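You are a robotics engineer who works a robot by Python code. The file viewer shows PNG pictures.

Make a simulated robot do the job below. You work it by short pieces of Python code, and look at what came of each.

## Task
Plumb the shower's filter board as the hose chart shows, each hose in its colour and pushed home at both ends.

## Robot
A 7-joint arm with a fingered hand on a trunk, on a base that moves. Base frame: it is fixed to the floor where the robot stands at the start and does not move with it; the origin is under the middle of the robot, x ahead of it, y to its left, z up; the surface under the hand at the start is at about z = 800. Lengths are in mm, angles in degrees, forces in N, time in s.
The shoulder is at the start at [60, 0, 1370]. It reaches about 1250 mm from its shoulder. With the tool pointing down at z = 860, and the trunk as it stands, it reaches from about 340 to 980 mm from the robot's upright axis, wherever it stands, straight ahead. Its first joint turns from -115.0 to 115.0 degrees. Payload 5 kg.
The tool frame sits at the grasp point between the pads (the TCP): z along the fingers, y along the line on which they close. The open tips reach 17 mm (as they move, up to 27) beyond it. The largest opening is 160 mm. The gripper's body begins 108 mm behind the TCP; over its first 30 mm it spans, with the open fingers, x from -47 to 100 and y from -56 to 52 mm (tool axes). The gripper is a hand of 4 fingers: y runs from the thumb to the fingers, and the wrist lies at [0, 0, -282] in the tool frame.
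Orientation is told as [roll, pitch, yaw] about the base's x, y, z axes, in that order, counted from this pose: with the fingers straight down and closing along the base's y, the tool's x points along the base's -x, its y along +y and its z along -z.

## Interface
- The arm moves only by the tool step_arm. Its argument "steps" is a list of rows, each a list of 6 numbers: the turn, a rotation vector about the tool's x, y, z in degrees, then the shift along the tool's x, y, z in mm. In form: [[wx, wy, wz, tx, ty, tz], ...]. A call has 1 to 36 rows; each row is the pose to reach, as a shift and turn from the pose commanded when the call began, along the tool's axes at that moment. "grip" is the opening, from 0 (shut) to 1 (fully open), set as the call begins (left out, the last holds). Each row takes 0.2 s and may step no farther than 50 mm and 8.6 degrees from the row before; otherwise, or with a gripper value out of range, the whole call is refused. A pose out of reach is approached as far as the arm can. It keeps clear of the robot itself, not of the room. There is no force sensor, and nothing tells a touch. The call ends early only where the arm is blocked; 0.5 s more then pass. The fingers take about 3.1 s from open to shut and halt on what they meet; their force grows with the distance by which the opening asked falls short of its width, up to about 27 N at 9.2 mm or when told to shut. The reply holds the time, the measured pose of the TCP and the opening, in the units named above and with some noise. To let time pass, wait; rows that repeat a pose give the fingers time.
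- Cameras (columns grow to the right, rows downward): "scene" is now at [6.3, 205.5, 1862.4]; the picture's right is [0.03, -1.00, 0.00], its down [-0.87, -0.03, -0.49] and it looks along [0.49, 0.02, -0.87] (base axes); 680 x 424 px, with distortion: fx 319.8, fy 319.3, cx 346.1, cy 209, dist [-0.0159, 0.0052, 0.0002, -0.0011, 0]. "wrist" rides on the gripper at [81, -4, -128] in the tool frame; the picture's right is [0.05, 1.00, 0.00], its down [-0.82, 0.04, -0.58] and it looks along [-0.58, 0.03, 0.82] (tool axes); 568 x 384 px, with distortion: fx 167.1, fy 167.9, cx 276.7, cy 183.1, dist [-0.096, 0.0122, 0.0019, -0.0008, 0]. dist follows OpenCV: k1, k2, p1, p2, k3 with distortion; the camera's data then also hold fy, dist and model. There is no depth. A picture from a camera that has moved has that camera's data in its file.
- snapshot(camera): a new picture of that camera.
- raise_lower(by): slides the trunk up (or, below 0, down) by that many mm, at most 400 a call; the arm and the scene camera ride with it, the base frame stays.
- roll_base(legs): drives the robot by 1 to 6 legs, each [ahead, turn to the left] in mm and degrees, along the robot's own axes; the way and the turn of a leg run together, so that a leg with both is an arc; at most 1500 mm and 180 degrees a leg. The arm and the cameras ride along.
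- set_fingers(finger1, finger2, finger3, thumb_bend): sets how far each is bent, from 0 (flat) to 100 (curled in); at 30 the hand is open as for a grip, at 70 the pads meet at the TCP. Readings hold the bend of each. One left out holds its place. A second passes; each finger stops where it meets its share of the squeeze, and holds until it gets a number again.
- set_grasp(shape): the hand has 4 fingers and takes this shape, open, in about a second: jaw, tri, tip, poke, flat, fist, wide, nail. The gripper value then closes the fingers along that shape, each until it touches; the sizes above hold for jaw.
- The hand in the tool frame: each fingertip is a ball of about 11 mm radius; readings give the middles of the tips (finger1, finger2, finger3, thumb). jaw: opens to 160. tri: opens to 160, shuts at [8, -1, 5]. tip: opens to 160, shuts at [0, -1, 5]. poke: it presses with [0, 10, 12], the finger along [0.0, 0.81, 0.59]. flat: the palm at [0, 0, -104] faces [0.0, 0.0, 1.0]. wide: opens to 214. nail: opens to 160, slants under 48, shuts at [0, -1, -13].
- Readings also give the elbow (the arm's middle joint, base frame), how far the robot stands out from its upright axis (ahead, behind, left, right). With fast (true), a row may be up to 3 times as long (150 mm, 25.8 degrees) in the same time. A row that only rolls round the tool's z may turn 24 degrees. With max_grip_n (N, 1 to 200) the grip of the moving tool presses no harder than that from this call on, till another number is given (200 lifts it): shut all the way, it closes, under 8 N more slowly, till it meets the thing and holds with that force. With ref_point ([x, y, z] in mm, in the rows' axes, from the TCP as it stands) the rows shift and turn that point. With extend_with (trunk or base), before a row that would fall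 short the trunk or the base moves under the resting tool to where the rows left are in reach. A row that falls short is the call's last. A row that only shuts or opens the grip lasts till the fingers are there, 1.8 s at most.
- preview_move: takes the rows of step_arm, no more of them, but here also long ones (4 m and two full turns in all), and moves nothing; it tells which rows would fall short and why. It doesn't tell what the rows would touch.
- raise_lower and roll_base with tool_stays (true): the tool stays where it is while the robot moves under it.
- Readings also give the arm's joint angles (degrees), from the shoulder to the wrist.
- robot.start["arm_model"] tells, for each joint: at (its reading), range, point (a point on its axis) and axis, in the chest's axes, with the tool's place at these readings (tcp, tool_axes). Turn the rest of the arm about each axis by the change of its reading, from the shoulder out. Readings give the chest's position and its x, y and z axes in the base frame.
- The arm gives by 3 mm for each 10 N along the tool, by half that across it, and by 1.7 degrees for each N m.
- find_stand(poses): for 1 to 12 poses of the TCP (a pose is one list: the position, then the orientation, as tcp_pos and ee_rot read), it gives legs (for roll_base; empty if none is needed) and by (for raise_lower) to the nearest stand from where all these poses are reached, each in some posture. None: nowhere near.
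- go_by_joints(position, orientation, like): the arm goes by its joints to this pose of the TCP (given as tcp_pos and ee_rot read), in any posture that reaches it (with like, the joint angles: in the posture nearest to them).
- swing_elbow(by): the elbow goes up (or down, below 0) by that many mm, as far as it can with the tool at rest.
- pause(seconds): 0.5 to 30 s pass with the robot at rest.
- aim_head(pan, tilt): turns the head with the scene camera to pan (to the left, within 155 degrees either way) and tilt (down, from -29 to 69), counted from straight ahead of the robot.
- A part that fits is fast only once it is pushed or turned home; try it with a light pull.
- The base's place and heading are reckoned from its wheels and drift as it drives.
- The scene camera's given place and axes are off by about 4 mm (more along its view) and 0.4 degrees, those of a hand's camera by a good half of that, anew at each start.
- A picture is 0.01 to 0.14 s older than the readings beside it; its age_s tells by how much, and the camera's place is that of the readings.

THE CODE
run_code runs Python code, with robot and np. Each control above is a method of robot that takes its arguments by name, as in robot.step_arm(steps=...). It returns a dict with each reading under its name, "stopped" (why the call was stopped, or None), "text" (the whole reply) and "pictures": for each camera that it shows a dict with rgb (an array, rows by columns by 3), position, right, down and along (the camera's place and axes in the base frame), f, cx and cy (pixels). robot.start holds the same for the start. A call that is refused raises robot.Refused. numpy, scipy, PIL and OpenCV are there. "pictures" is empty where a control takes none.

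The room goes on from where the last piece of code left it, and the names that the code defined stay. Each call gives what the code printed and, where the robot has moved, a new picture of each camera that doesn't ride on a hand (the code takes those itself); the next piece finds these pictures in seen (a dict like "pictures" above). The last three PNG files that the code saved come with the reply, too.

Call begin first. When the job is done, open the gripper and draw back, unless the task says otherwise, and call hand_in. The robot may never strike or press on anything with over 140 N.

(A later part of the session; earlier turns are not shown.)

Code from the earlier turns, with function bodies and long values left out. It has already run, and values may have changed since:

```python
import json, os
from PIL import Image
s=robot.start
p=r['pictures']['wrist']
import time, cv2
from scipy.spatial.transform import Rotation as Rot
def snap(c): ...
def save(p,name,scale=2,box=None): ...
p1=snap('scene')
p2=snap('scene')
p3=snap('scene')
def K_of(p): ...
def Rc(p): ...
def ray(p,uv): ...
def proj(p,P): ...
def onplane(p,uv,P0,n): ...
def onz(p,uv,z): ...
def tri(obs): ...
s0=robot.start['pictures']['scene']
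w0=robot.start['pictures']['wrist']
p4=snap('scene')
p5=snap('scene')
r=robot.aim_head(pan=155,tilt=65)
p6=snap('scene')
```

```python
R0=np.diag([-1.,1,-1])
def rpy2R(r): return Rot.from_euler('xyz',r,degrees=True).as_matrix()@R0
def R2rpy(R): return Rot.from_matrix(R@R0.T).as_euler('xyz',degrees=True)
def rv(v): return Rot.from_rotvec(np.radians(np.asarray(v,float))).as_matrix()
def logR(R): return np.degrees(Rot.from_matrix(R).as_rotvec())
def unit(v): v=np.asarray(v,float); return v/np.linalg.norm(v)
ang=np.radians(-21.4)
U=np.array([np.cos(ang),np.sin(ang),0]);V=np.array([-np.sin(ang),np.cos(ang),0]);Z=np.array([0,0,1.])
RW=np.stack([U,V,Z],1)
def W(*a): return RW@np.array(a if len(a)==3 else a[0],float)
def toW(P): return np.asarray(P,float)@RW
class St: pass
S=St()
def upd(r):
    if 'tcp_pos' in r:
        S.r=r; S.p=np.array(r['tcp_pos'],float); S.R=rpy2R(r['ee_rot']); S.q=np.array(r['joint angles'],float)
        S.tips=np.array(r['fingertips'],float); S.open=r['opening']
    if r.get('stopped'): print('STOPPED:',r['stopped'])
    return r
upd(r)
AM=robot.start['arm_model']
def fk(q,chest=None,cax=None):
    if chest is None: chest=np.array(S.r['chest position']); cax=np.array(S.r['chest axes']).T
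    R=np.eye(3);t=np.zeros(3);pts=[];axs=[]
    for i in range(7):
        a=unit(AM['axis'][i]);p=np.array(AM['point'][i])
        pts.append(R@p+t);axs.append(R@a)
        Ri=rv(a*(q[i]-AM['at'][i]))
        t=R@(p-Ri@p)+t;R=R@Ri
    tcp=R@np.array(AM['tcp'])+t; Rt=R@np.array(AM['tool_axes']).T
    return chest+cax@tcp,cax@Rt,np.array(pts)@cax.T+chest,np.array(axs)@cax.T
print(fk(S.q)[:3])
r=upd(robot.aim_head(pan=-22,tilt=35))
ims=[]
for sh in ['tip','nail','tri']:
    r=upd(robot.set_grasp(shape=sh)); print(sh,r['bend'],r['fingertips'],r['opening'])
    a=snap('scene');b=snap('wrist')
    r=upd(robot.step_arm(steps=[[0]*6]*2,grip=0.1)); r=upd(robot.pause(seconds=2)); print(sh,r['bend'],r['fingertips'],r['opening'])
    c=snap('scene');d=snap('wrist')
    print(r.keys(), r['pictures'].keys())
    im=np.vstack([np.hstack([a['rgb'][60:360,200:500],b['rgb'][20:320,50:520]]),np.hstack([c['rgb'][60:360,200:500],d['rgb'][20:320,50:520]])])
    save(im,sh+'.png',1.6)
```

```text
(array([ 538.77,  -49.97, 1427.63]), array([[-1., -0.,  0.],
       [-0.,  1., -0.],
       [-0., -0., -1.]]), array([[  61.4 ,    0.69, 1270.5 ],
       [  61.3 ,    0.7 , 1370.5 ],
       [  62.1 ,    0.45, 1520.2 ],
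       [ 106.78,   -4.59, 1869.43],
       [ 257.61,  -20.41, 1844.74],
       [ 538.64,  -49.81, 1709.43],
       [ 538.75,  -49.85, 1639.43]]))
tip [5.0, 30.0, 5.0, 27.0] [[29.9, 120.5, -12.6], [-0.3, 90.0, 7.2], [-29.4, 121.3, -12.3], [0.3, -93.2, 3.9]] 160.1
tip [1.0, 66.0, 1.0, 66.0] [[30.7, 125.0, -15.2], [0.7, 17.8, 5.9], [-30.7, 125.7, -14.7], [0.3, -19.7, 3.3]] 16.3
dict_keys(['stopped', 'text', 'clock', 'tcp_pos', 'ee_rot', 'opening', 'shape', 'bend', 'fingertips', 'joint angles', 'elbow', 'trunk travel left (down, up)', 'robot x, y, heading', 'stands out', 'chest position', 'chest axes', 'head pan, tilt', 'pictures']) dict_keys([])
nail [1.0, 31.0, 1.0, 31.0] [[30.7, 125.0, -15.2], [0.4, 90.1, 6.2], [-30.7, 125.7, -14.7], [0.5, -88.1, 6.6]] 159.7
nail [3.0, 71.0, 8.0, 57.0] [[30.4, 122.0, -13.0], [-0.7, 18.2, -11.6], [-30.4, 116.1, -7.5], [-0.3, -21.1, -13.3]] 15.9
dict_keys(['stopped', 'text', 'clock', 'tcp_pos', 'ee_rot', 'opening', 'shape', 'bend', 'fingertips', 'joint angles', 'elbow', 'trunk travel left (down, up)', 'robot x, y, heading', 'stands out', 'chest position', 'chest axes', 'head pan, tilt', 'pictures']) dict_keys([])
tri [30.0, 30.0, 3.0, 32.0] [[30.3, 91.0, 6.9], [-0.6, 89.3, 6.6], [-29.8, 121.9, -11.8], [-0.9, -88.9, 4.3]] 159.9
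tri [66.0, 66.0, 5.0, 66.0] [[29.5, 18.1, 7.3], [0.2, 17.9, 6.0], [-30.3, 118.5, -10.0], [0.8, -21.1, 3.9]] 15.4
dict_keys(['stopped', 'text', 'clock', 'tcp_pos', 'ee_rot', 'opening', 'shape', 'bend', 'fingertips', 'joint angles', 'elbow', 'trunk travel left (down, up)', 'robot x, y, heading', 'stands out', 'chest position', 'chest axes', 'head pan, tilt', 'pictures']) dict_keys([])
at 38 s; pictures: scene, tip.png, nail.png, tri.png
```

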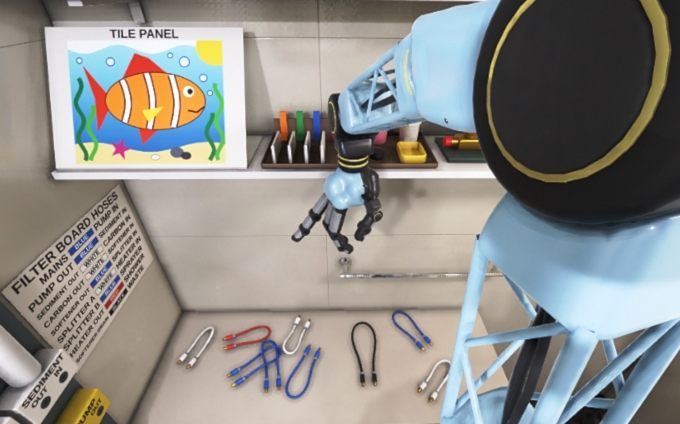

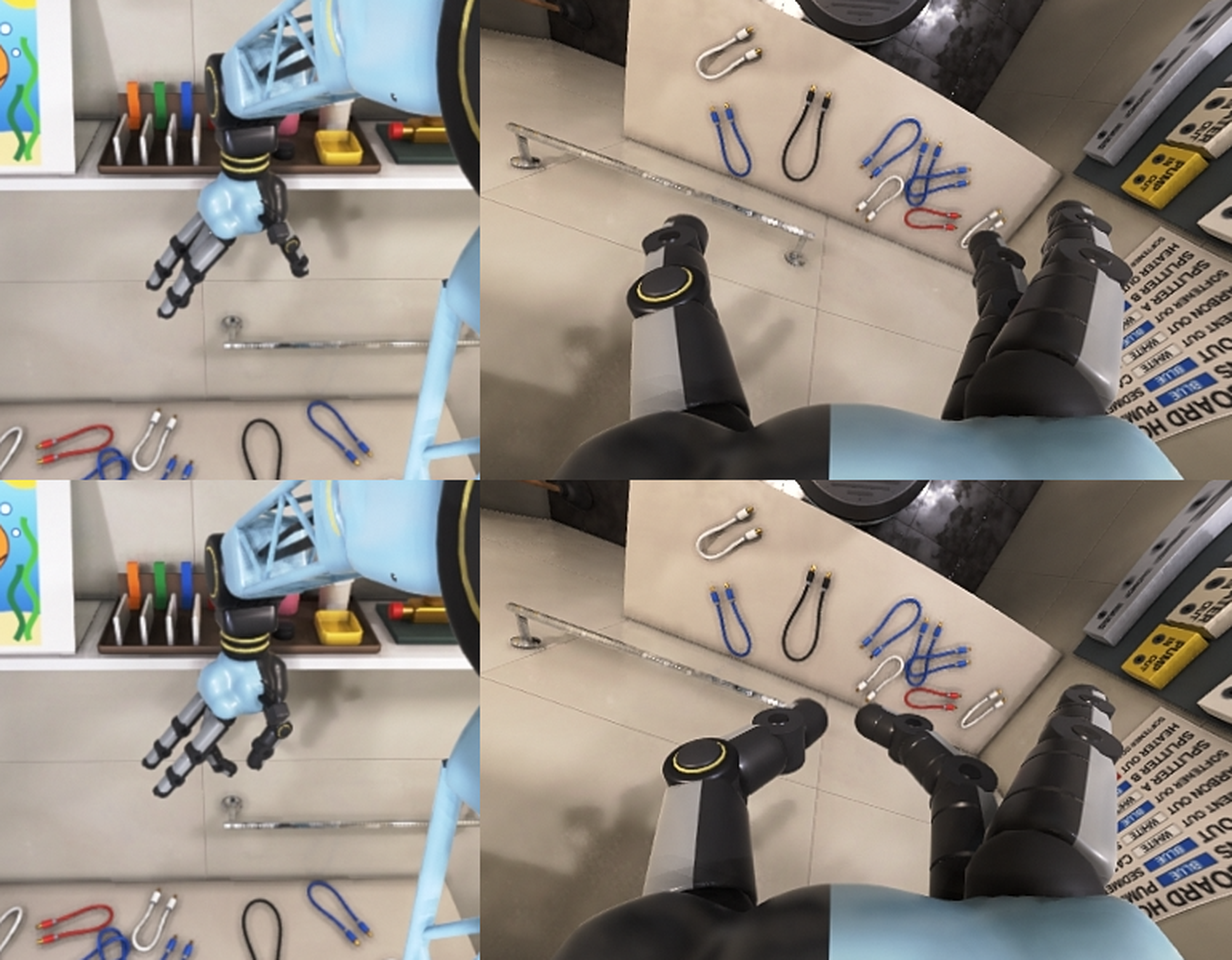

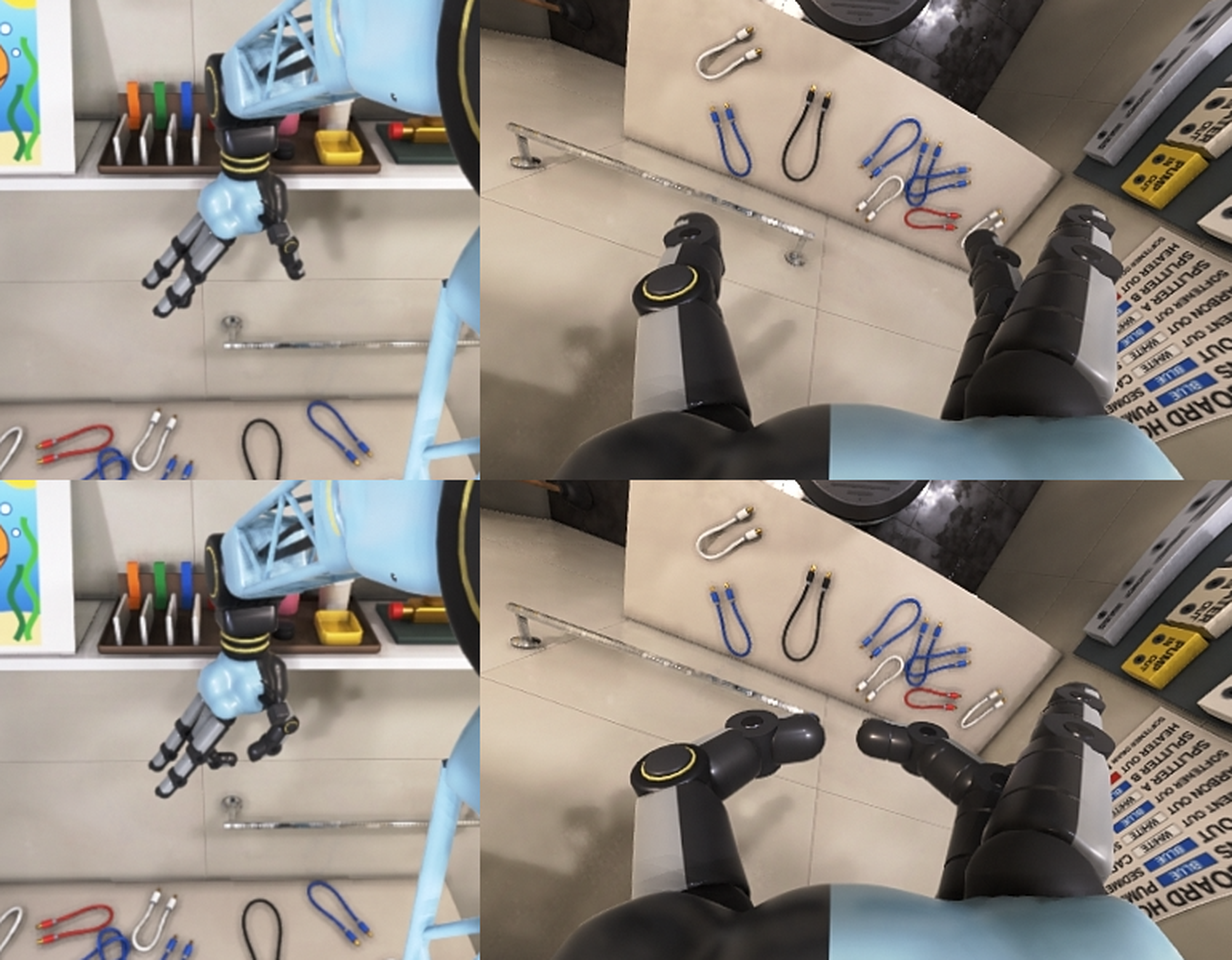

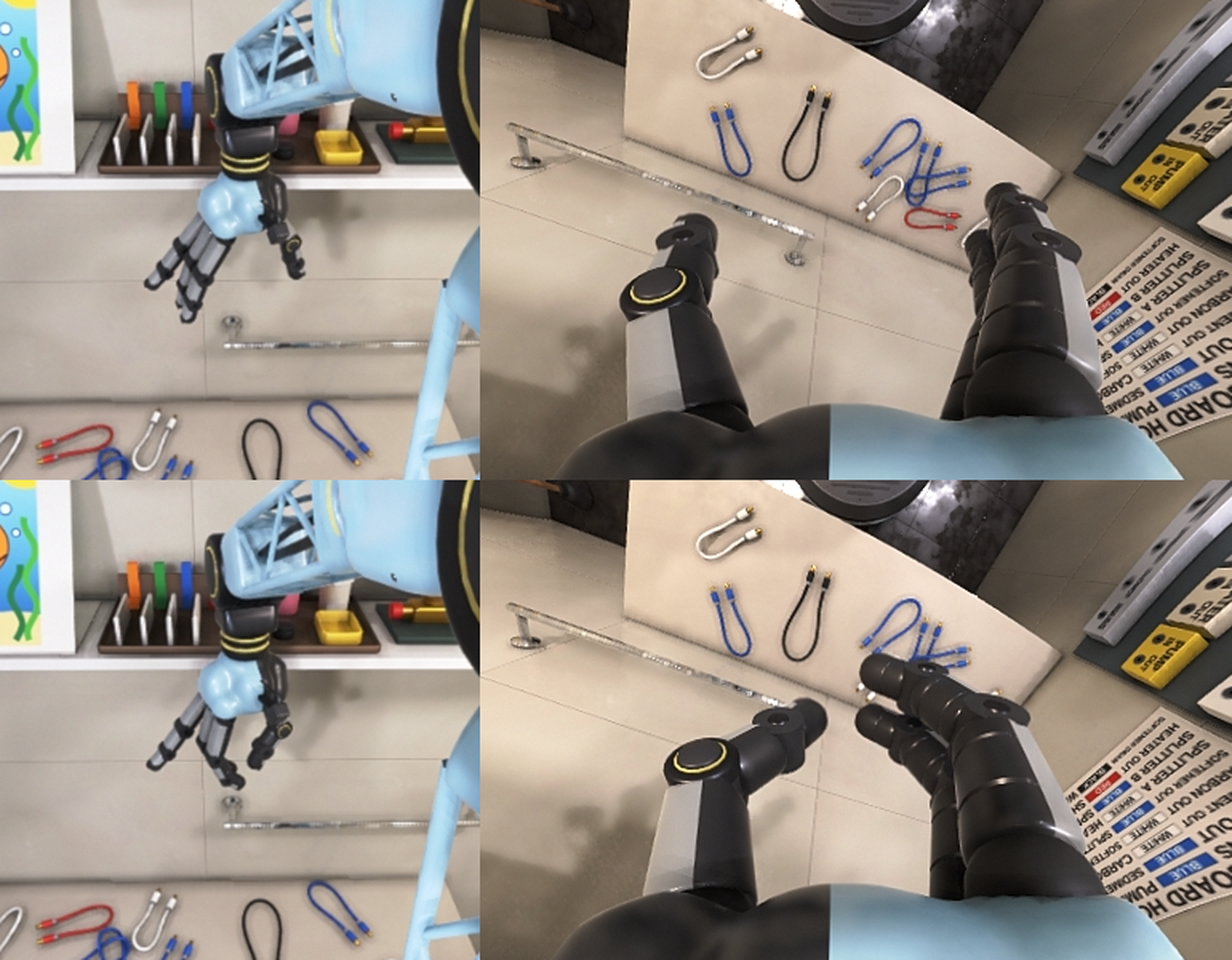

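```python
r=upd(robot.set_grasp(shape='tip'))
r=upd(robot.set_fingers(finger1=100,finger3=100)); print(r['bend'],r['fingertips'],r['opening'],r['shape'])
r=upd(robot.pause(seconds=2)); print(r['bend'],r['fingertips'],r['opening'])
a=snap('scene');b=snap('wrist')
for f in [50,55,60,64,66,68,70]:
    r=upd(robot.set_fingers(finger2=f,thumb_bend=f)); r=upd(robot.pause(seconds=1)); print(f,r['bend'],r['fingertips'],r['opening'])
    if f==66: c=snap('scene');d=snap('wrist')
im=np.vstack([np.hstack([a['rgb'][60:360,200:500],b['rgb'][20:320,50:520]]),np.hstack([c['rgb'][60:360,200:500],d['rgb'][20:320,50:520]])])
save(im,'a.png',1.6)
print(r['text'])
```

```text
[39.0, 30.0, 36.0, 28.0] [[29.7, 70.1, 13.7], [0.1, 90.9, 5.2], [-30.2, 76.1, 13.2], [-0.4, -93.1, 4.4]] 151.5 fingers
[79.0, 30.0, 76.0, 31.0] [[30.7, -12.6, -1.9], [0.1, 90.9, 5.2], [-29.8, -8.2, 3.1], [0.3, -93.9, 3.9]] 72.0
50 [92.0, 49.0, 89.0, 50.0] [[30.4, -26.3, -32.6], [-0.1, 50.7, 7.1], [-29.1, -25.3, -27.3], [-0.1, -52.6, 3.7]] 40.2
55 [100.0, 55.0, 100.0, 57.0] [[30.5, -25.3, -51.5], [-0.2, 40.6, 7.0], [-30.4, -25.0, -53.2], [0.5, -31.6, -3.9]] 42.3
60 [100.0, 60.0, 100.0, 61.0] [[29.2, -25.4, -52.7], [-0.2, 31.3, 6.8], [-30.4, -25.0, -53.2], [-0.4, -22.1, -4.9]] 41.3
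64 [100.0, 64.0, 100.0, 65.0] [[29.2, -25.4, -52.7], [-0.2, 23.3, 7.0], [-30.4, -25.0, -53.2], [0.0, -15.0, -5.4]] 41.8
66 [100.0, 66.0, 100.0, 67.0] [[29.2, -25.4, -52.7], [0.0, 19.8, 7.3], [-30.4, -25.0, -53.2], [0.5, -10.7, -6.0]] 42.7
68 [100.0, 68.0, 100.0, 69.0] [[29.2, -25.4, -52.7], [0.3, 14.5, 7.0], [-30.4, -25.0, -53.2], [-0.3, -7.5, -6.5]] 43.4
70 [100.0, 68.0, 100.0, 72.0] [[29.2, -25.4, -52.7], [-0.2, 13.3, 6.7], [-30.4, -25.0, -53.2], [-0.4, -5.0, -6.4]] 44.4
clock: 56.1
tcp_pos: [537.5, -51.9, 1426.7]
ee_rot: [0.0, 0.0, 0.0]
opening: 44.4
shape: fingers
bend: [100.0, 68.0, 100.0, 72.0]
fingertips: [[29.2, -25.4, -52.7], [-0.2, 13.3, 6.7], [-30.4, -25.0, -53.2], [-0.4, -5.0, -6.4]]
joint angles: [18.3, 0.3, 12.3, 115.3, -0.1, 64.4, -96.0]
elbow: [106.1, -5.5, 1867.9]
trunk travel left (down, up): [-725.0, 265.0]
robot x, y, heading: [1.7, 1.5, -0.2]
stands out: [590.0, 310.0, 350.0, 350.0]
chest position: [1.4, 0.8, 1370.4]
chest axes: [[1.0, 0.0, 0.0], [0.0, 1.0, -0.0001], [0.0, 0.0001, 1.0]]
head pan, tilt: [-21.9, 35.0]
at 56 s; pictures: scene, a.png
```

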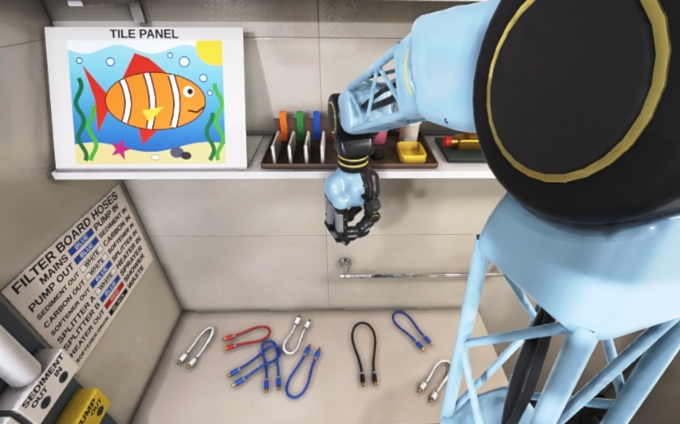

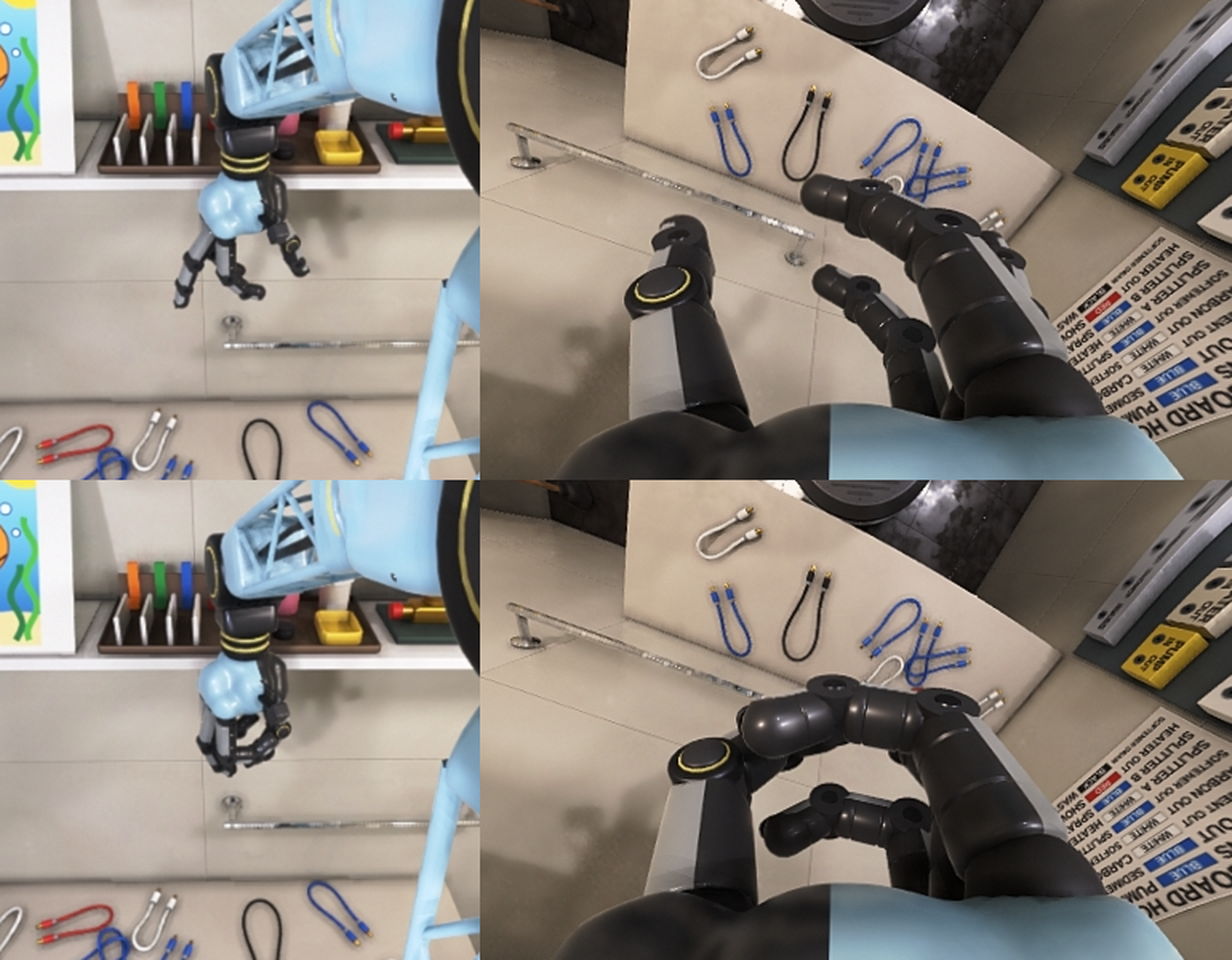

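```python
r=upd(robot.set_grasp(shape='tip'))
X,e=tri([(p2,np.array((448,408))/2),(p1,np.array((1318,388))/2.5)]);print('shelf corner',toW(X),e)
print('shelf corner on wall V=825',toW(onplane(p2,np.array((448,408))/2,W(0,825,0),V)),toW(onplane(p1,np.array((1318,388))/2.5,W(0,825,0),V)))
print('upper shelf',toW(onplane(p2,np.array((403,140))/2,W(0,825,0),V)))
print('bar',toW([742.5,-101,1063]),toW([517,-657,1078]))
print('sink corners',toW(onz(p6,np.array((485,572))/2,850)),toW(onz(p6,np.array((110,595))/2,850)),'floor',toW(onz(p6,np.array((565,625))/2,0)),toW(onz(p6,np.array((608,482))/2,0)))
print('right wall floor',toW(onz(p5,np.array((185,610))/2,0)),toW(onz(p5,np.array((595,443))/2,0)))
print('left wall floor',toW(onz(p6,np.array((918,655))/2,0)),toW(onz(p6,np.array((958,845))/2,0)),toW(onz(p6,np.array((868,410))/2,0)))
print('counter',[toW(x) for x in ([1040,478,800],[632,622,800],[316,-181,800],[598,-650,800],[239,-520,800])])
print('tcp',toW(S.p))
```

```text
shelf corner [ 620.97  848.42 1525.8 ] [array([0.4, 1.2]), array([ 0.2, -1.4])]
shelf corner on wall V=825 [ 596.27  825.   1543.99] [ 593.49  825.   1536.25]
upper shelf [ 599.45  825.   1892.88]
bar [ 728.16  176.88 1063.  ] [ 721.08 -423.06 1078.  ]
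sink corners [-417.05 -137.87  850.  ] [-420.05 -716.9   850.  ] floor [-444.46 -166.36    0.  ] [-858.1   -41.06    0.  ]
right wall floor [  814.42 -1351.06     0.  ] [ -547.89 -1346.16    -0.  ]
left wall floor [-297.18  799.99    0.  ] [146.25 804.44   0.  ] [-1045.96   799.71     0.  ]
counter [array([793.89, 824.52, 800.  ]), array([361.47, 809.72, 800.  ]), array([360.26, -53.22, 800.  ]), array([ 793.94, -386.99,  800.  ]), array([ 412.26, -396.94,  800.  ])]
tcp [ 519.42  147.71 1426.8 ]
at 57 s; pictures: scene
```

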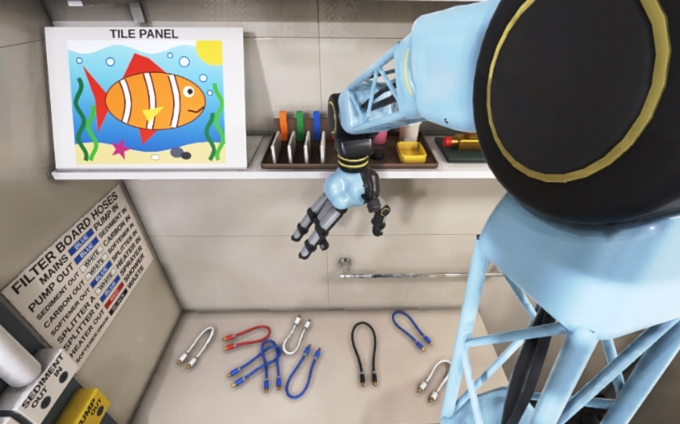

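```python
def rows_to(p0,Ra,p1,Rb,vmax=30,wmax=6,nmin=1):
    d=Ra.T@(p1-p0); w=logR(Ra.T@Rb)
    n=max(nmin,int(np.ceil(np.linalg.norm(d)/vmax)),int(np.ceil(np.linalg.norm(w)/wmax)))
    return w,d,n
def move(p=None,R=None,vmax=30,wmax=6,fix=True,quiet=True,**kw):
    p=S.p.copy() if p is None else np.array(p,float); R=S.R.copy() if R is None else R
    for it in range(12):
        w,d,n=rows_to(S.p,S.R,p,R,vmax,wmax)
        m=min(n,36)
        rows=[list(np.r_[w,d]*(i+1)/n) for i in range(m)]
        r=upd(robot.step_arm(steps=rows,**kw))
        if r.get('stopped'): return False
        if m==n: break
    e=np.linalg.norm(S.p-p); ea=np.linalg.norm(logR(S.R.T@R))
    if e>8 or ea>3:
        print('SHORT',e,ea,r['text'][:400]); return False
    if fix and (e>0.4 or ea>0.25):
        w,d,n=rows_to(S.p,S.R,p,R)
        r=upd(robot.step_arm(steps=[list(np.r_[w,d])]))
    if not quiet: stat()
    return True
def stat():
    print('t',S.r['clock'],'tcpW',toW(S.p),'zW',toW(S.R[:,2]),'xW',toW(S.R[:,0]),'q',S.q,'elbW',toW(S.r['elbow']),'chest z',S.r['chest position'][2],'open',S.open)
def asnap(c,n=6):
    ps=[snap(c) for i in range(n)]
    p=dict(ps[-1]); p['rgb']=np.mean([q['rgb'].astype(np.float32) for q in ps],0).round().astype(np.uint8)
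    for k in ['position','right','down','along']: p[k]=np.mean([q[k] for q in ps],0)
    p['tcp']=S.p.copy();p['R']=S.R.copy()
    return p
move(W(440,148,1427),quiet=False)
r=upd(robot.raise_lower(by=-380)); stat()
r=upd(robot.aim_head(pan=50,tilt=33))
t0=time.time();pb1=asnap('scene');print(time.time()-t0)
r=upd(robot.pause(seconds=0.5));stat()
save(pb1,'a.png',2.5)
```

```text
t 59.4 tcpW [ 439.65  147.06 1426.8 ] zW [ 0. -0. -1.] xW [-0.93 -0.36 -0.  ] q [ 17.1  -8.6  12.4 124.1   2.   64.2 -95.7] elbW [  23.81   26.41 1870.3 ] chest z 1370.4 open 160.0
t 64.7 tcpW [ 439.47  148.06 1047.3 ] zW [ 0. -0. -1.] xW [-0.93 -0.36 -0.  ] q [ 17.6  -8.6  12.8 124.2   2.1  64.1 -95.8] elbW [  22.82   28.92 1491.6 ] chest z 991.5 open 160.0
4.692708969116211
t 67.0 tcpW [ 439.38  148.03 1046.8 ] zW [ 0. -0. -1.] xW [-0.93 -0.36 -0.  ] q [ 17.6  -8.5  12.8 124.3   2.1  64.1 -95.8] elbW [  22.82   28.92 1491.6 ] chest z 991.5 open 160.0
at 67 s; pictures: scene, a.png
```

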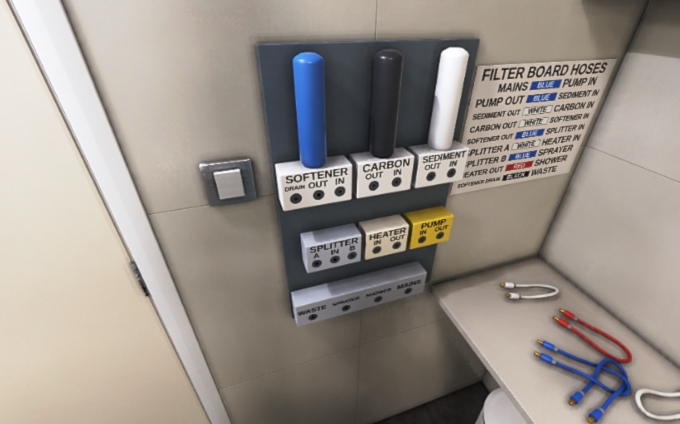

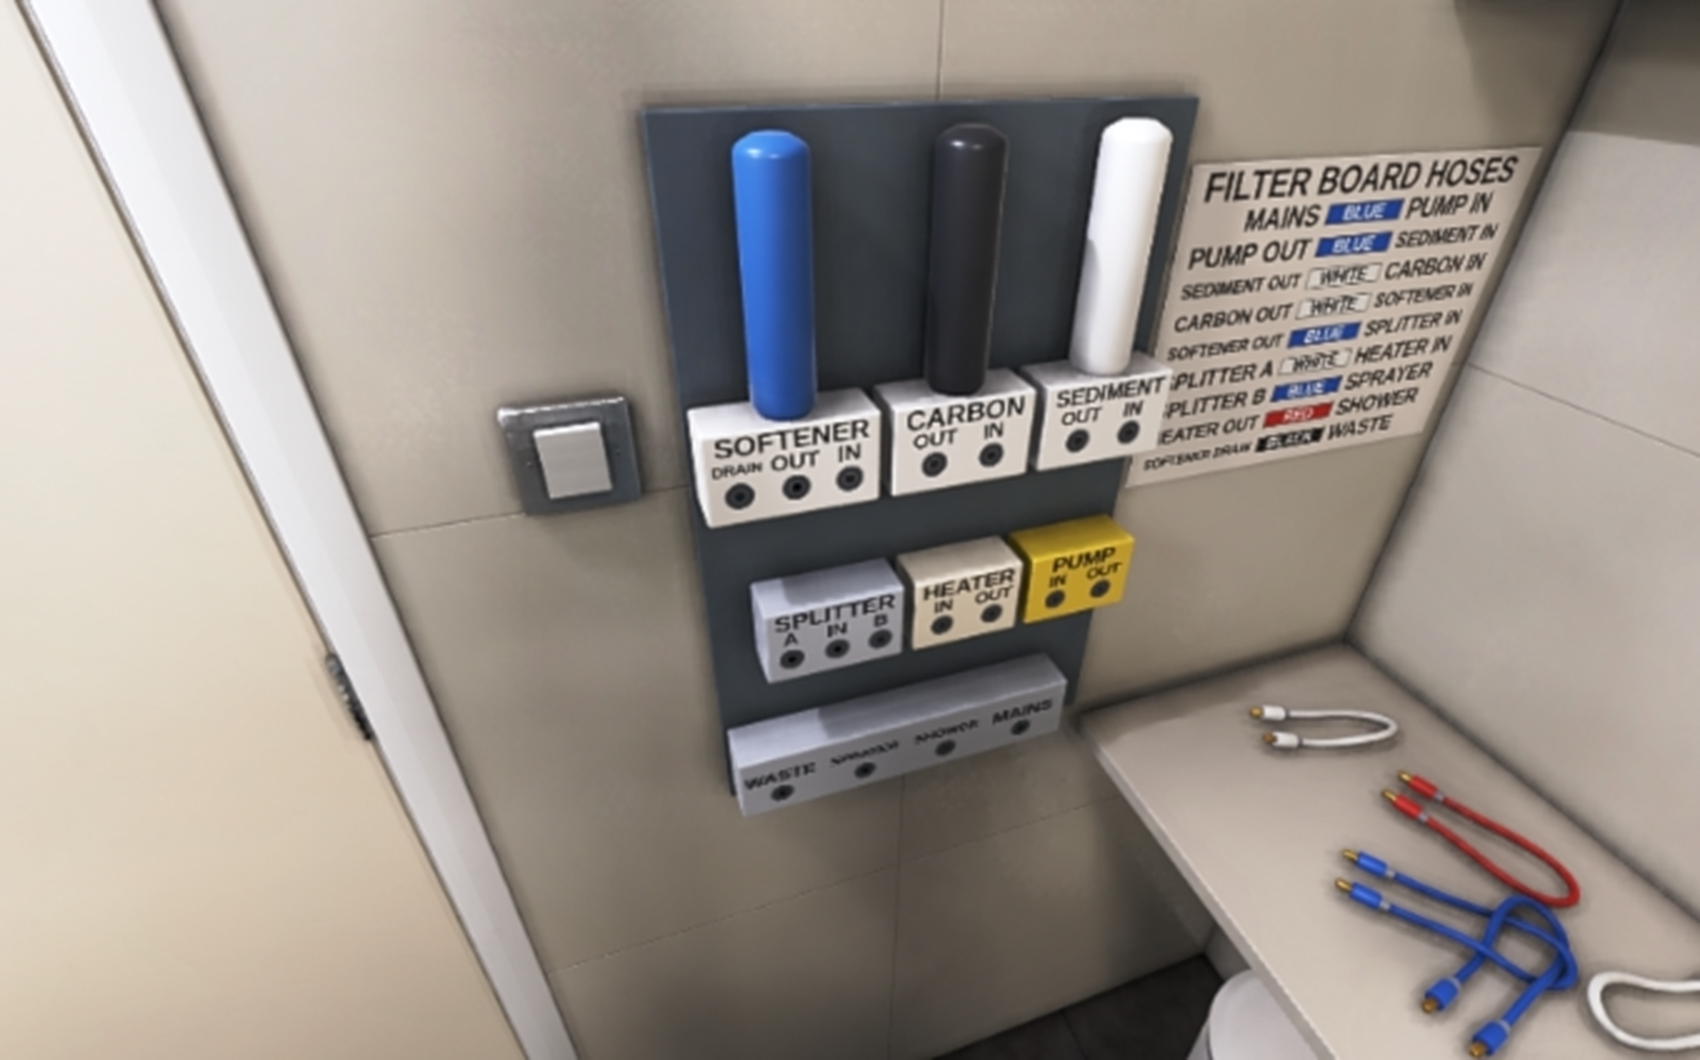

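```python
names=['SOF_DRAIN','SOF_OUT','SOF_IN','CAR_OUT','CAR_IN','SED_OUT','SED_IN','SPL_A','SPL_IN','SPL_B','HEA_IN','HEA_OUT','PUMP_IN','PUMP_OUT','WASTE','SPRAYER','SHOWER','MAINS']
uvb=np.array([(739,496),(796,487),(849,478),(934,464),(991,454),(1078,440),(1128,432),(792,659),(837,648),(880,638),(942,624),(991,612),(1055,598),(1099,588),(782,792),(865,769),(945,747),(1020,726)])/2.5
uv1=np.array([(770,789),(811,778),(850,767),(913,748),(956,737),(1022,717),(1063,705),(806,875),(841,863),(873,853),(921,837),(959,826),(1009,809),(1045,798),(797,955),(862,933),(925,911),(985,890)])/2.5
PORT0={}
for n,a,b in zip(names,uvb,uv1):
    X,e=tri([(pb1,a-0.3),(p1,b-0.3)]); PORT0[n]=X; print(n,toW(X),e[0])
def topview(p,u0,u1,v0,v1,z,res=0.5):
    # rows: U decreasing downward, cols: V decreasing to the right
    uu=np.arange(u1,u0,-res);vv=np.arange(v1,v0,-res)
    G=np.stack(np.meshgrid(uu,vv,indexing='ij'),-1).reshape(-1,2)
    P=np.c_[G,np.full(len(G),z)]@RW.T
    uv=proj(p,P).reshape(len(uu),len(vv),2).astype(np.float32)
    im=cv2.remap(p['rgb'],uv[...,0],uv[...,1],cv2.INTER_CUBIC)
    st=50 if (v1-v0)>300 else 20
    for u in range(int(np.ceil(u0/st))*st,int(u1),st):
        y=int((u1-u)/res); cv2.line(im,(0,y),(12,y),(255,0,255),1); cv2.putText(im,str(u),(14,y+4),0,0.45,(160,0,160),1)
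    for v in range(int(np.ceil(v0/st))*st,int(v1),st):
        x=int((v1-v)/res); cv2.line(im,(x,0),(x,12),(255,0,255),1); cv2.putText(im,str(v),(x-14,26),0,0.45,(160,0,160),1)
    return im
Image.fromarray(topview(s0,340,820,-420,830,800,0.75)).save('a.png')
Rd=rv(Z*-21.4)@R0
move(W(480,100,900),Rd,quiet=False)
pw1=asnap('wrist'); save(pw1,'b.png',2.5)
```

```text
SOF_DRAIN [ -30.78  761.15 1218.46] [-0.6  0.1]
SOF_OUT [  12.07  760.74 1218.43] [-0.7  0. ]
SOF_IN [  53.8   760.84 1218.63] [-0.7  0. ]
CAR_OUT [ 125.13  763.96 1216.88] [-0.7 -0. ]
CAR_IN [ 173.37  761.03 1219.24] [-0.7 -0.1]
SED_OUT [ 254.99  764.3  1217.27] [-1.  -0.1]
SED_IN [ 307.58  767.52 1214.81] [-0.5 -0.1]
SPL_A [  -0.07  761.66 1047.87] [-0.8  0.1]
SPL_IN [  41.72  763.83 1046.88] [-0.5  0. ]
SPL_B [  81.01  762.89 1048.42] [-0.7 -0. ]
HEA_IN [ 142.48  765.94 1045.8 ] [-0.6 -0.1]
HEA_OUT [ 189.75  762.01 1050.75] [-0.6 -0.1]
PUMP_IN [ 259.36  766.12 1046.76] [-0.7 -0.1]
PUMP_OUT [ 309.02  766.68 1046.1 ] [-0.5 -0.1]
WASTE [-19.04 761.6  879.44] [-0.8  0.1]
SPRAYER [ 66.29 760.81 881.71] [-0.6 -0. ]
SHOWER [153.93 762.58 880.4 ] [-0.5 -0.1]
MAINS [241.23 764.03 879.86] [-0.5 -0.1]
t 69.3 tcpW [481.01  99.36 897.7 ] zW [ 0.  0. -1.] xW [-1. -0. -0.] q [ 20.3   4.6   9.7 132.   -1.2  43.1 -78.5] elbW [ 139.77   33.08 1483.1 ] chest z 991.5 open 160.0
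at 69 s; pictures: scene, a.png, b.png
```

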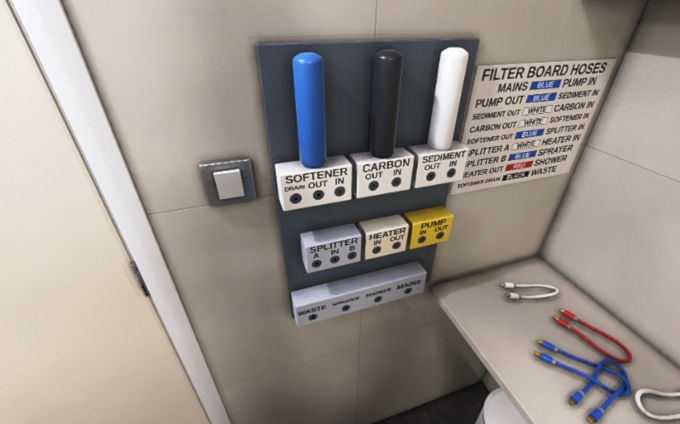

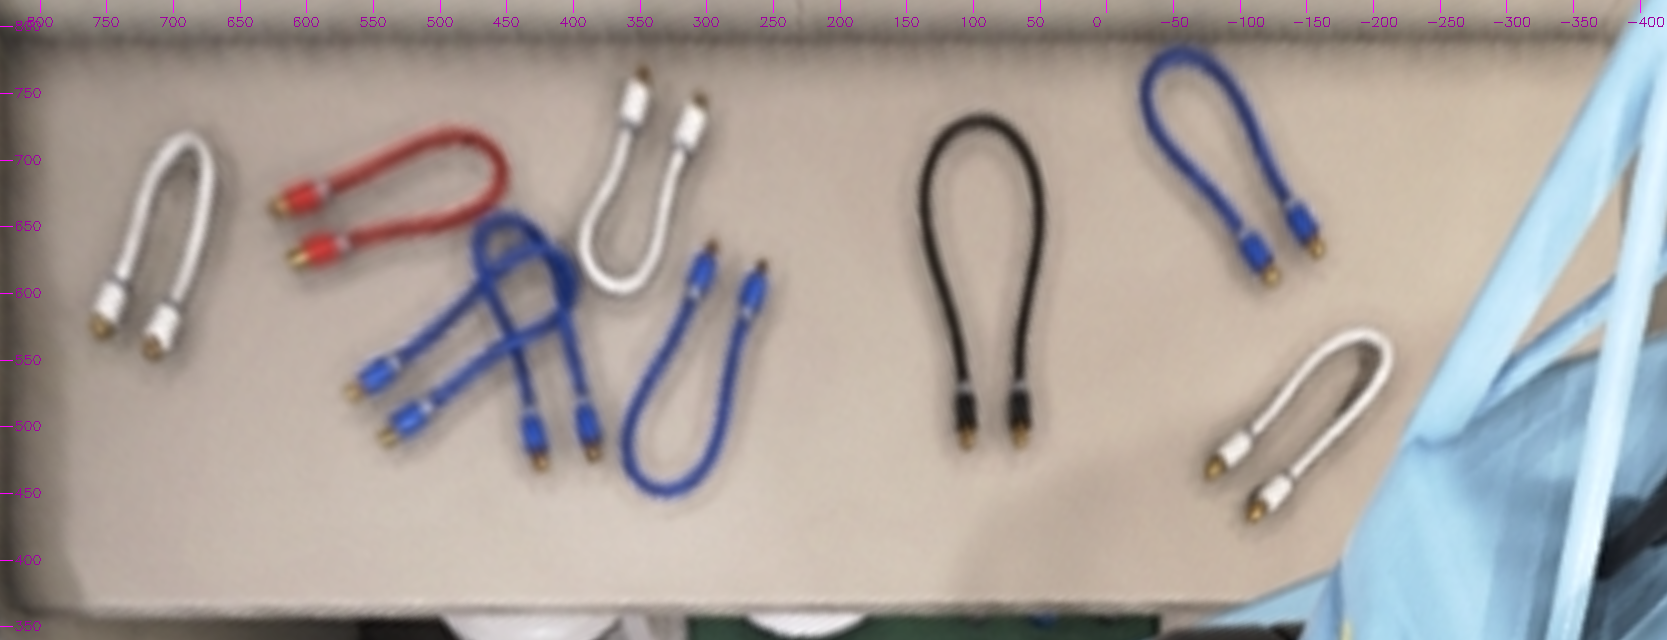

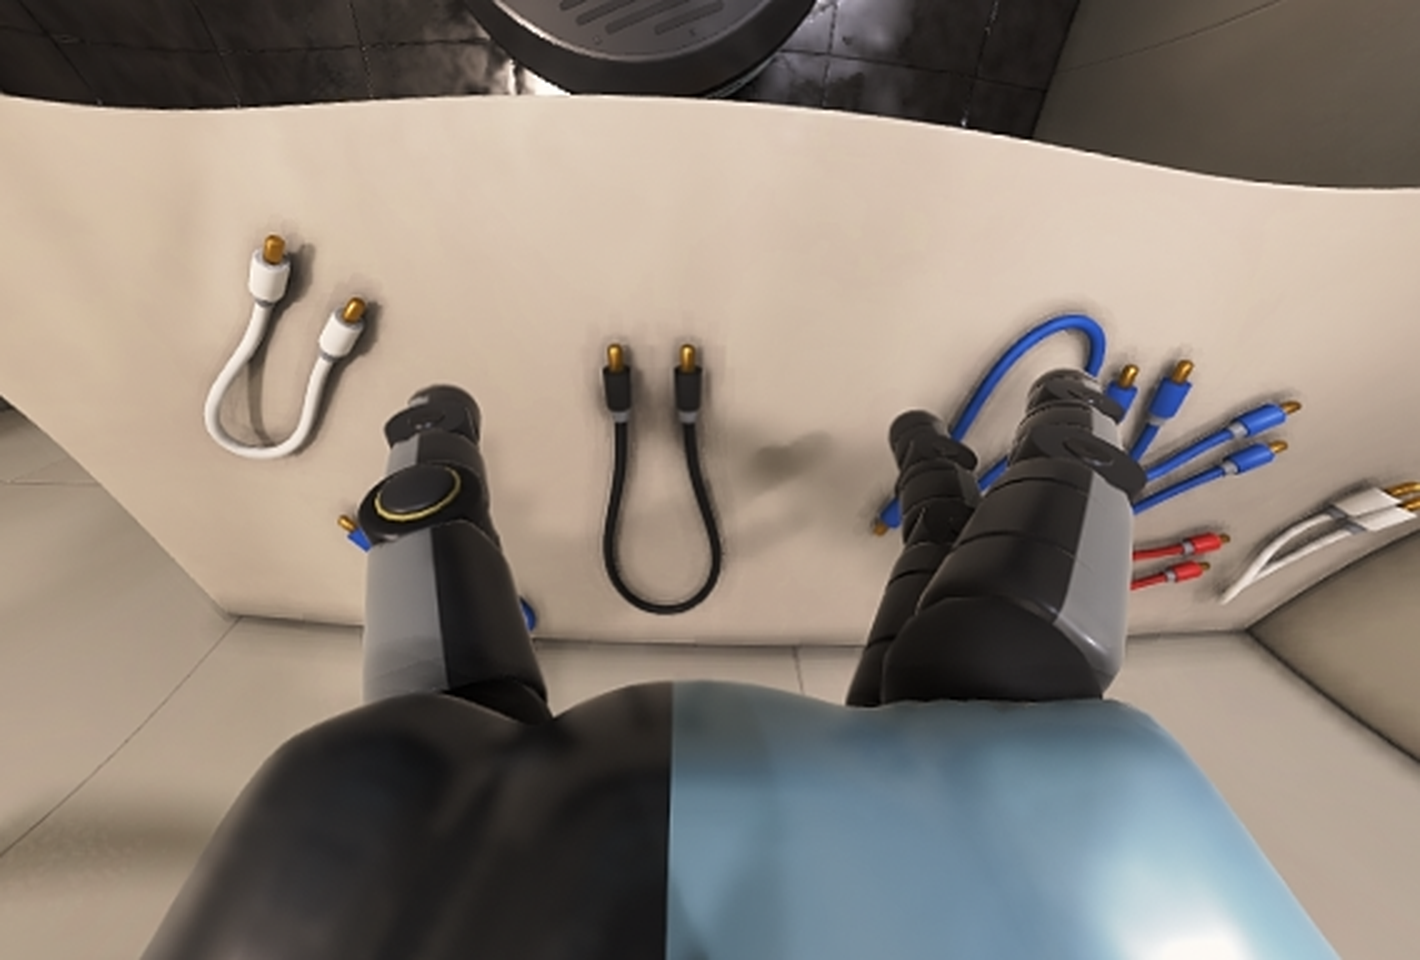

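```python
def settle(n=2):
    return upd(robot.step_arm(steps=[[0]*6]*n))
def move(p=None,R=None,vmax=30,wmax=6,fix=True,quiet=True,**kw):
    p=S.p.copy() if p is None else np.array(p,float); R=S.R.copy() if R is None else R
    for it in range(12):
        w,d,n=rows_to(S.p,S.R,p,R,vmax,wmax)
        m=min(n,33)
        fr=[(i+1)/n for i in range(m)]
        if m==n and n>2: fr=fr[:-1]+[1-0.3/n,1]
        fr+= [fr[-1]]*2
        rows=[list(np.r_[w,d]*f) for f in fr]
        r=upd(robot.step_arm(steps=rows,**kw))
        if r.get('stopped'): return False
        if m==n: break
    e=np.linalg.norm(S.p-p); ea=np.linalg.norm(logR(S.R.T@R))
    if e>8 or ea>3:
        print('SHORT',e,ea,r['text'][:400]); return False
    if fix and (e>0.4 or ea>0.25):
        w,d,n=rows_to(S.p,S.R,p,R)
        r=upd(robot.step_arm(steps=[list(np.r_[w,d])]*3))
    if not quiet: stat()
    return True
TV=[]
for (u,v,z) in [(520,85,850),(560,-90,900),(540,300,920),(560,480,920),(540,600,930)]:
    move(W(u,v,z),Rd,quiet=False)
    TV.append(asnap('wrist',4))
save(TV[0],'a.png',7,(190,60,350,200))
im=np.vstack([np.hstack([TV[1]['rgb'][40:290],TV[2]['rgb'][40:290]]),np.hstack([TV[3]['rgb'][40:290],TV[4]['rgb'][40:290]])])
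save(im,'b.png',1.7)
```

```text
t 71.3 tcpW [520.18  84.64 848.5 ] zW [-0.  0. -1.] xW [-1.    0.01  0.  ] q [ 21.3  12.9   8.3 129.5  -2.7  38.  -79.2] elbW [ 210.61   27.98 1470.1 ] chest z 991.5 open 160.0
t 74.1 tcpW [561.23 -89.71 899.9 ] zW [ 0. -0. -1.] xW [-1.    0.01 -0.  ] q [  27.5   12.9   -7.1  120.8    2.1   46.2 -104.2] elbW [ 209.      1.67 1469.1 ] chest z 991.0 open 160.0
t 78.3 tcpW [541.07 299.36 918.9 ] zW [-0. -0. -1.] xW [-1. -0.  0.] q [ -4.2  15.5   4.9 113.8  -1.7  50.8 -58.7] elbW [ 210.79  103.98 1457.  ] chest z 988.9 open 160.0
t 81.2 tcpW [558.6  479.37 919.  ] zW [-0. -0. -1.] xW [-1. -0.  0.] q [-15.1  27.7   7.7  95.   -4.2  57.7 -44.5] elbW [ 267.52  188.62 1411.8 ] chest z 988.9 open 160.0
t 83.6 tcpW [540.02 599.15 929.3 ] zW [-0. -0. -1.] xW [-1.  0.  0.] q [-23.   35.2   8.7  81.1  -5.6  64.4 -36.1] elbW [ 281.37  253.87 1373.3 ] chest z 988.9 open 160.0
at 84 s; pictures: scene, a.png, b.png
```

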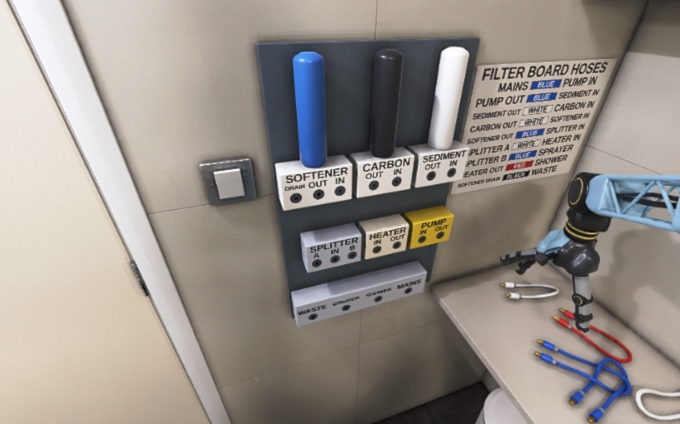

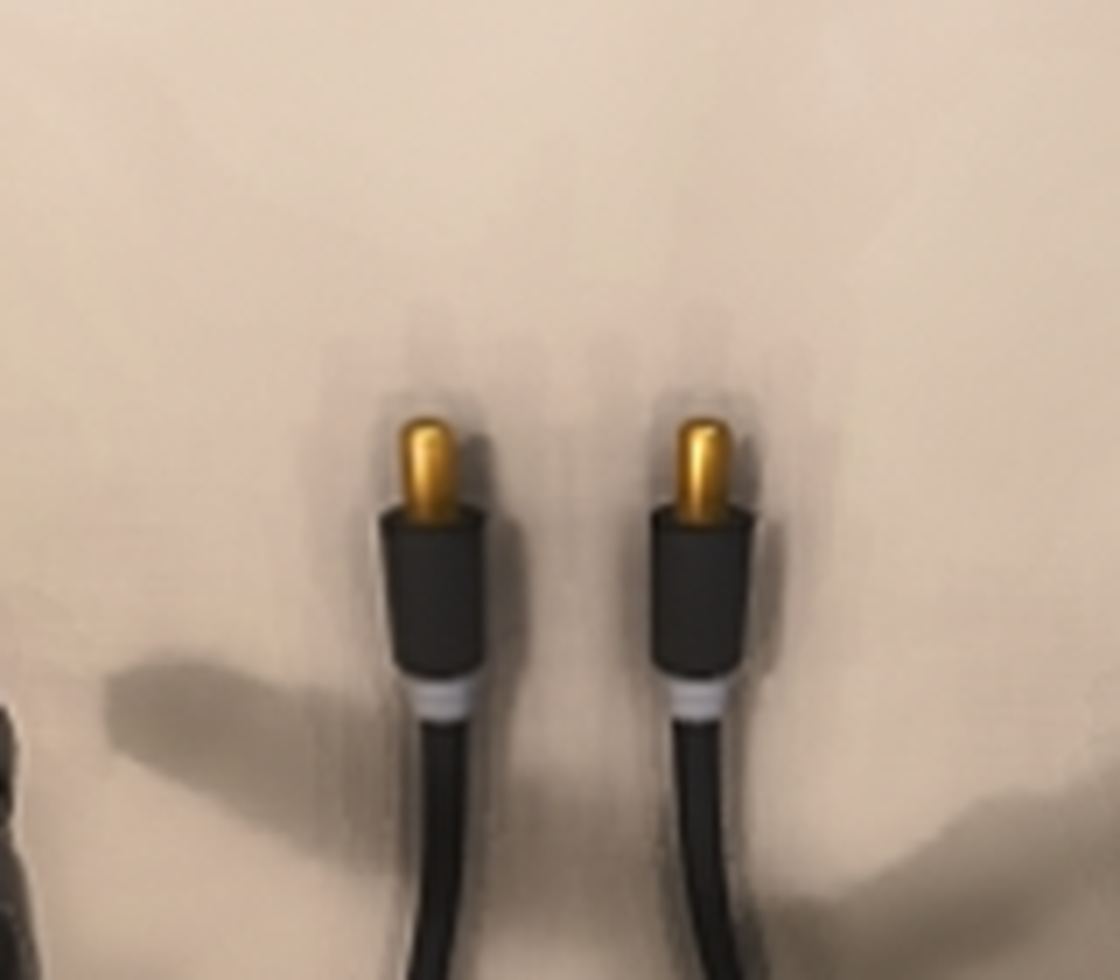

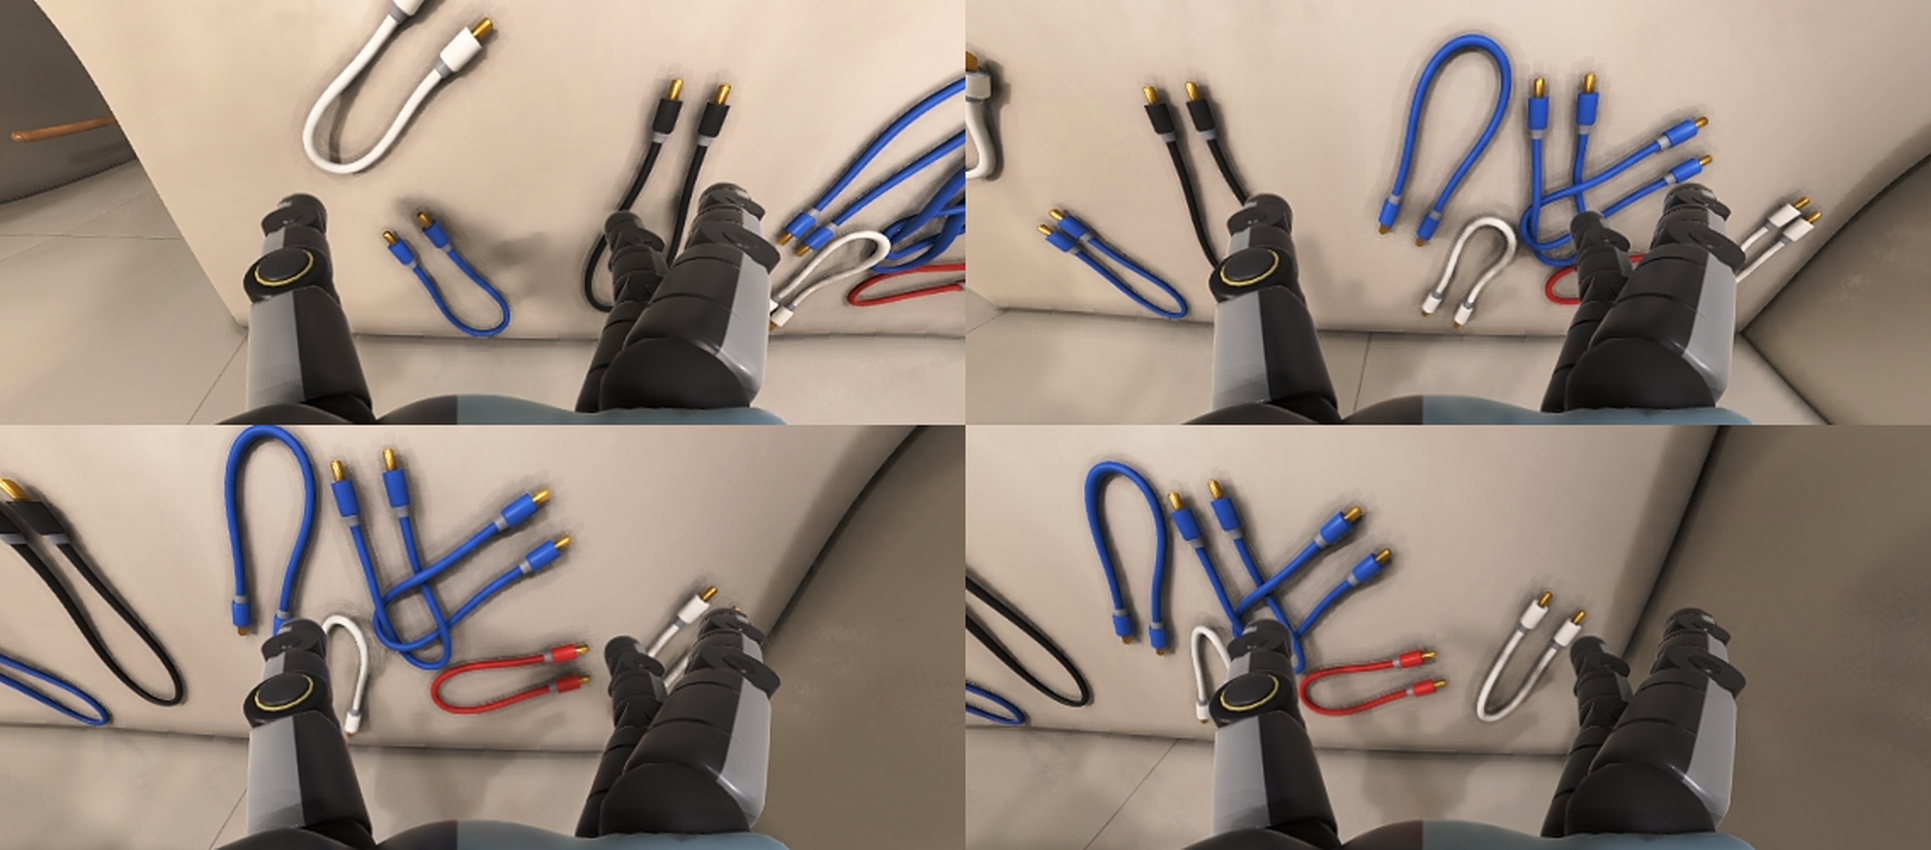

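```python
A=[]
for i in range(10):
    r=upd(robot.pause(seconds=0.5)); p=snap('wrist'); A.append(np.r_[r['tcp_pos'],r['ee_rot'],r['joint angles'],p['position'],r['chest position']])
print(np.array(A))
Image.fromarray(topview(TV[0],440,600,0,170,800,0.2)).save('a.png')
print(toW(tri([(TV[0],(190+428/7-.43,60+428/7-.43)),(pw1,(614/2.5-.3,349/2.5-.3))])[0]))
```

```text
[[ 721.5  360.8  929.2   -0.2    0.1  -21.4  -23.    35.2    8.7   81.    -5.6   64.4  -36.1  643.5  386.6 1057.7   -0.1    0.5  988.9]
 [ 721.5  360.8  929.2   -0.2    0.1  -21.4  -23.    35.2    8.7   81.    -5.6   64.4  -36.1  643.5  386.6 1057.7   -0.1    0.5  988.9]
 [ 721.5  360.8  929.2   -0.2    0.1  -21.4  -23.    35.2    8.7   81.    -5.6   64.4  -36.1  643.5  386.6 1057.7   -0.1    0.5  988.9]
 [ 721.5  360.8  929.2   -0.2    0.1  -21.4  -23.    35.2    8.7   81.    -5.6   64.4  -36.1  643.5  386.6 1057.7   -0.1    0.5  988.9]
 [ 721.5  360.8  929.2   -0.2    0.1  -21.4  -23.    35.2    8.7   81.    -5.6   64.4  -36.1  643.5  386.6 1057.7   -0.1    0.5  988.9]
 [ 721.5  360.8  929.2   -0.2    0.1  -21.4  -23.    35.2    8.7   81.    -5.6   64.4  -36.1  643.5  386.6 1057.7   -0.1    0.5  988.9]
 [ 721.5  360.8  929.2   -0.2    0.1  -21.4  -23.    35.2    8.7   81.    -5.6   64.4  -36.1  643.5  386.6 1057.7   -0.1    0.5  988.9]
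 [ 721.5  360.8  929.2   -0.2    0.1  -21.4  -23.    35.2    8.7   81.    -5.6   64.4  -36.1  643.5  386.6 1057.7   -0.1    0.5  988.9]
 [ 721.5  360.8  929.2   -0.2    0.1  -21.4  -23.    35.2    8.7   81.    -5.6   64.4  -36.1  643.5  386.6 1057.7   -0.1    0.5  988.9]
 [ 721.5  360.8  929.2   -0.2    0.1  -21.4  -23.    35.2    8.7   81.    -5.6   64.4  -36.1  643.5  386.6 1057.7   -0.1    0.5  988.9]]
[476.8   59.38 827.83]
at 89 s; pictures: scene, a.png
```

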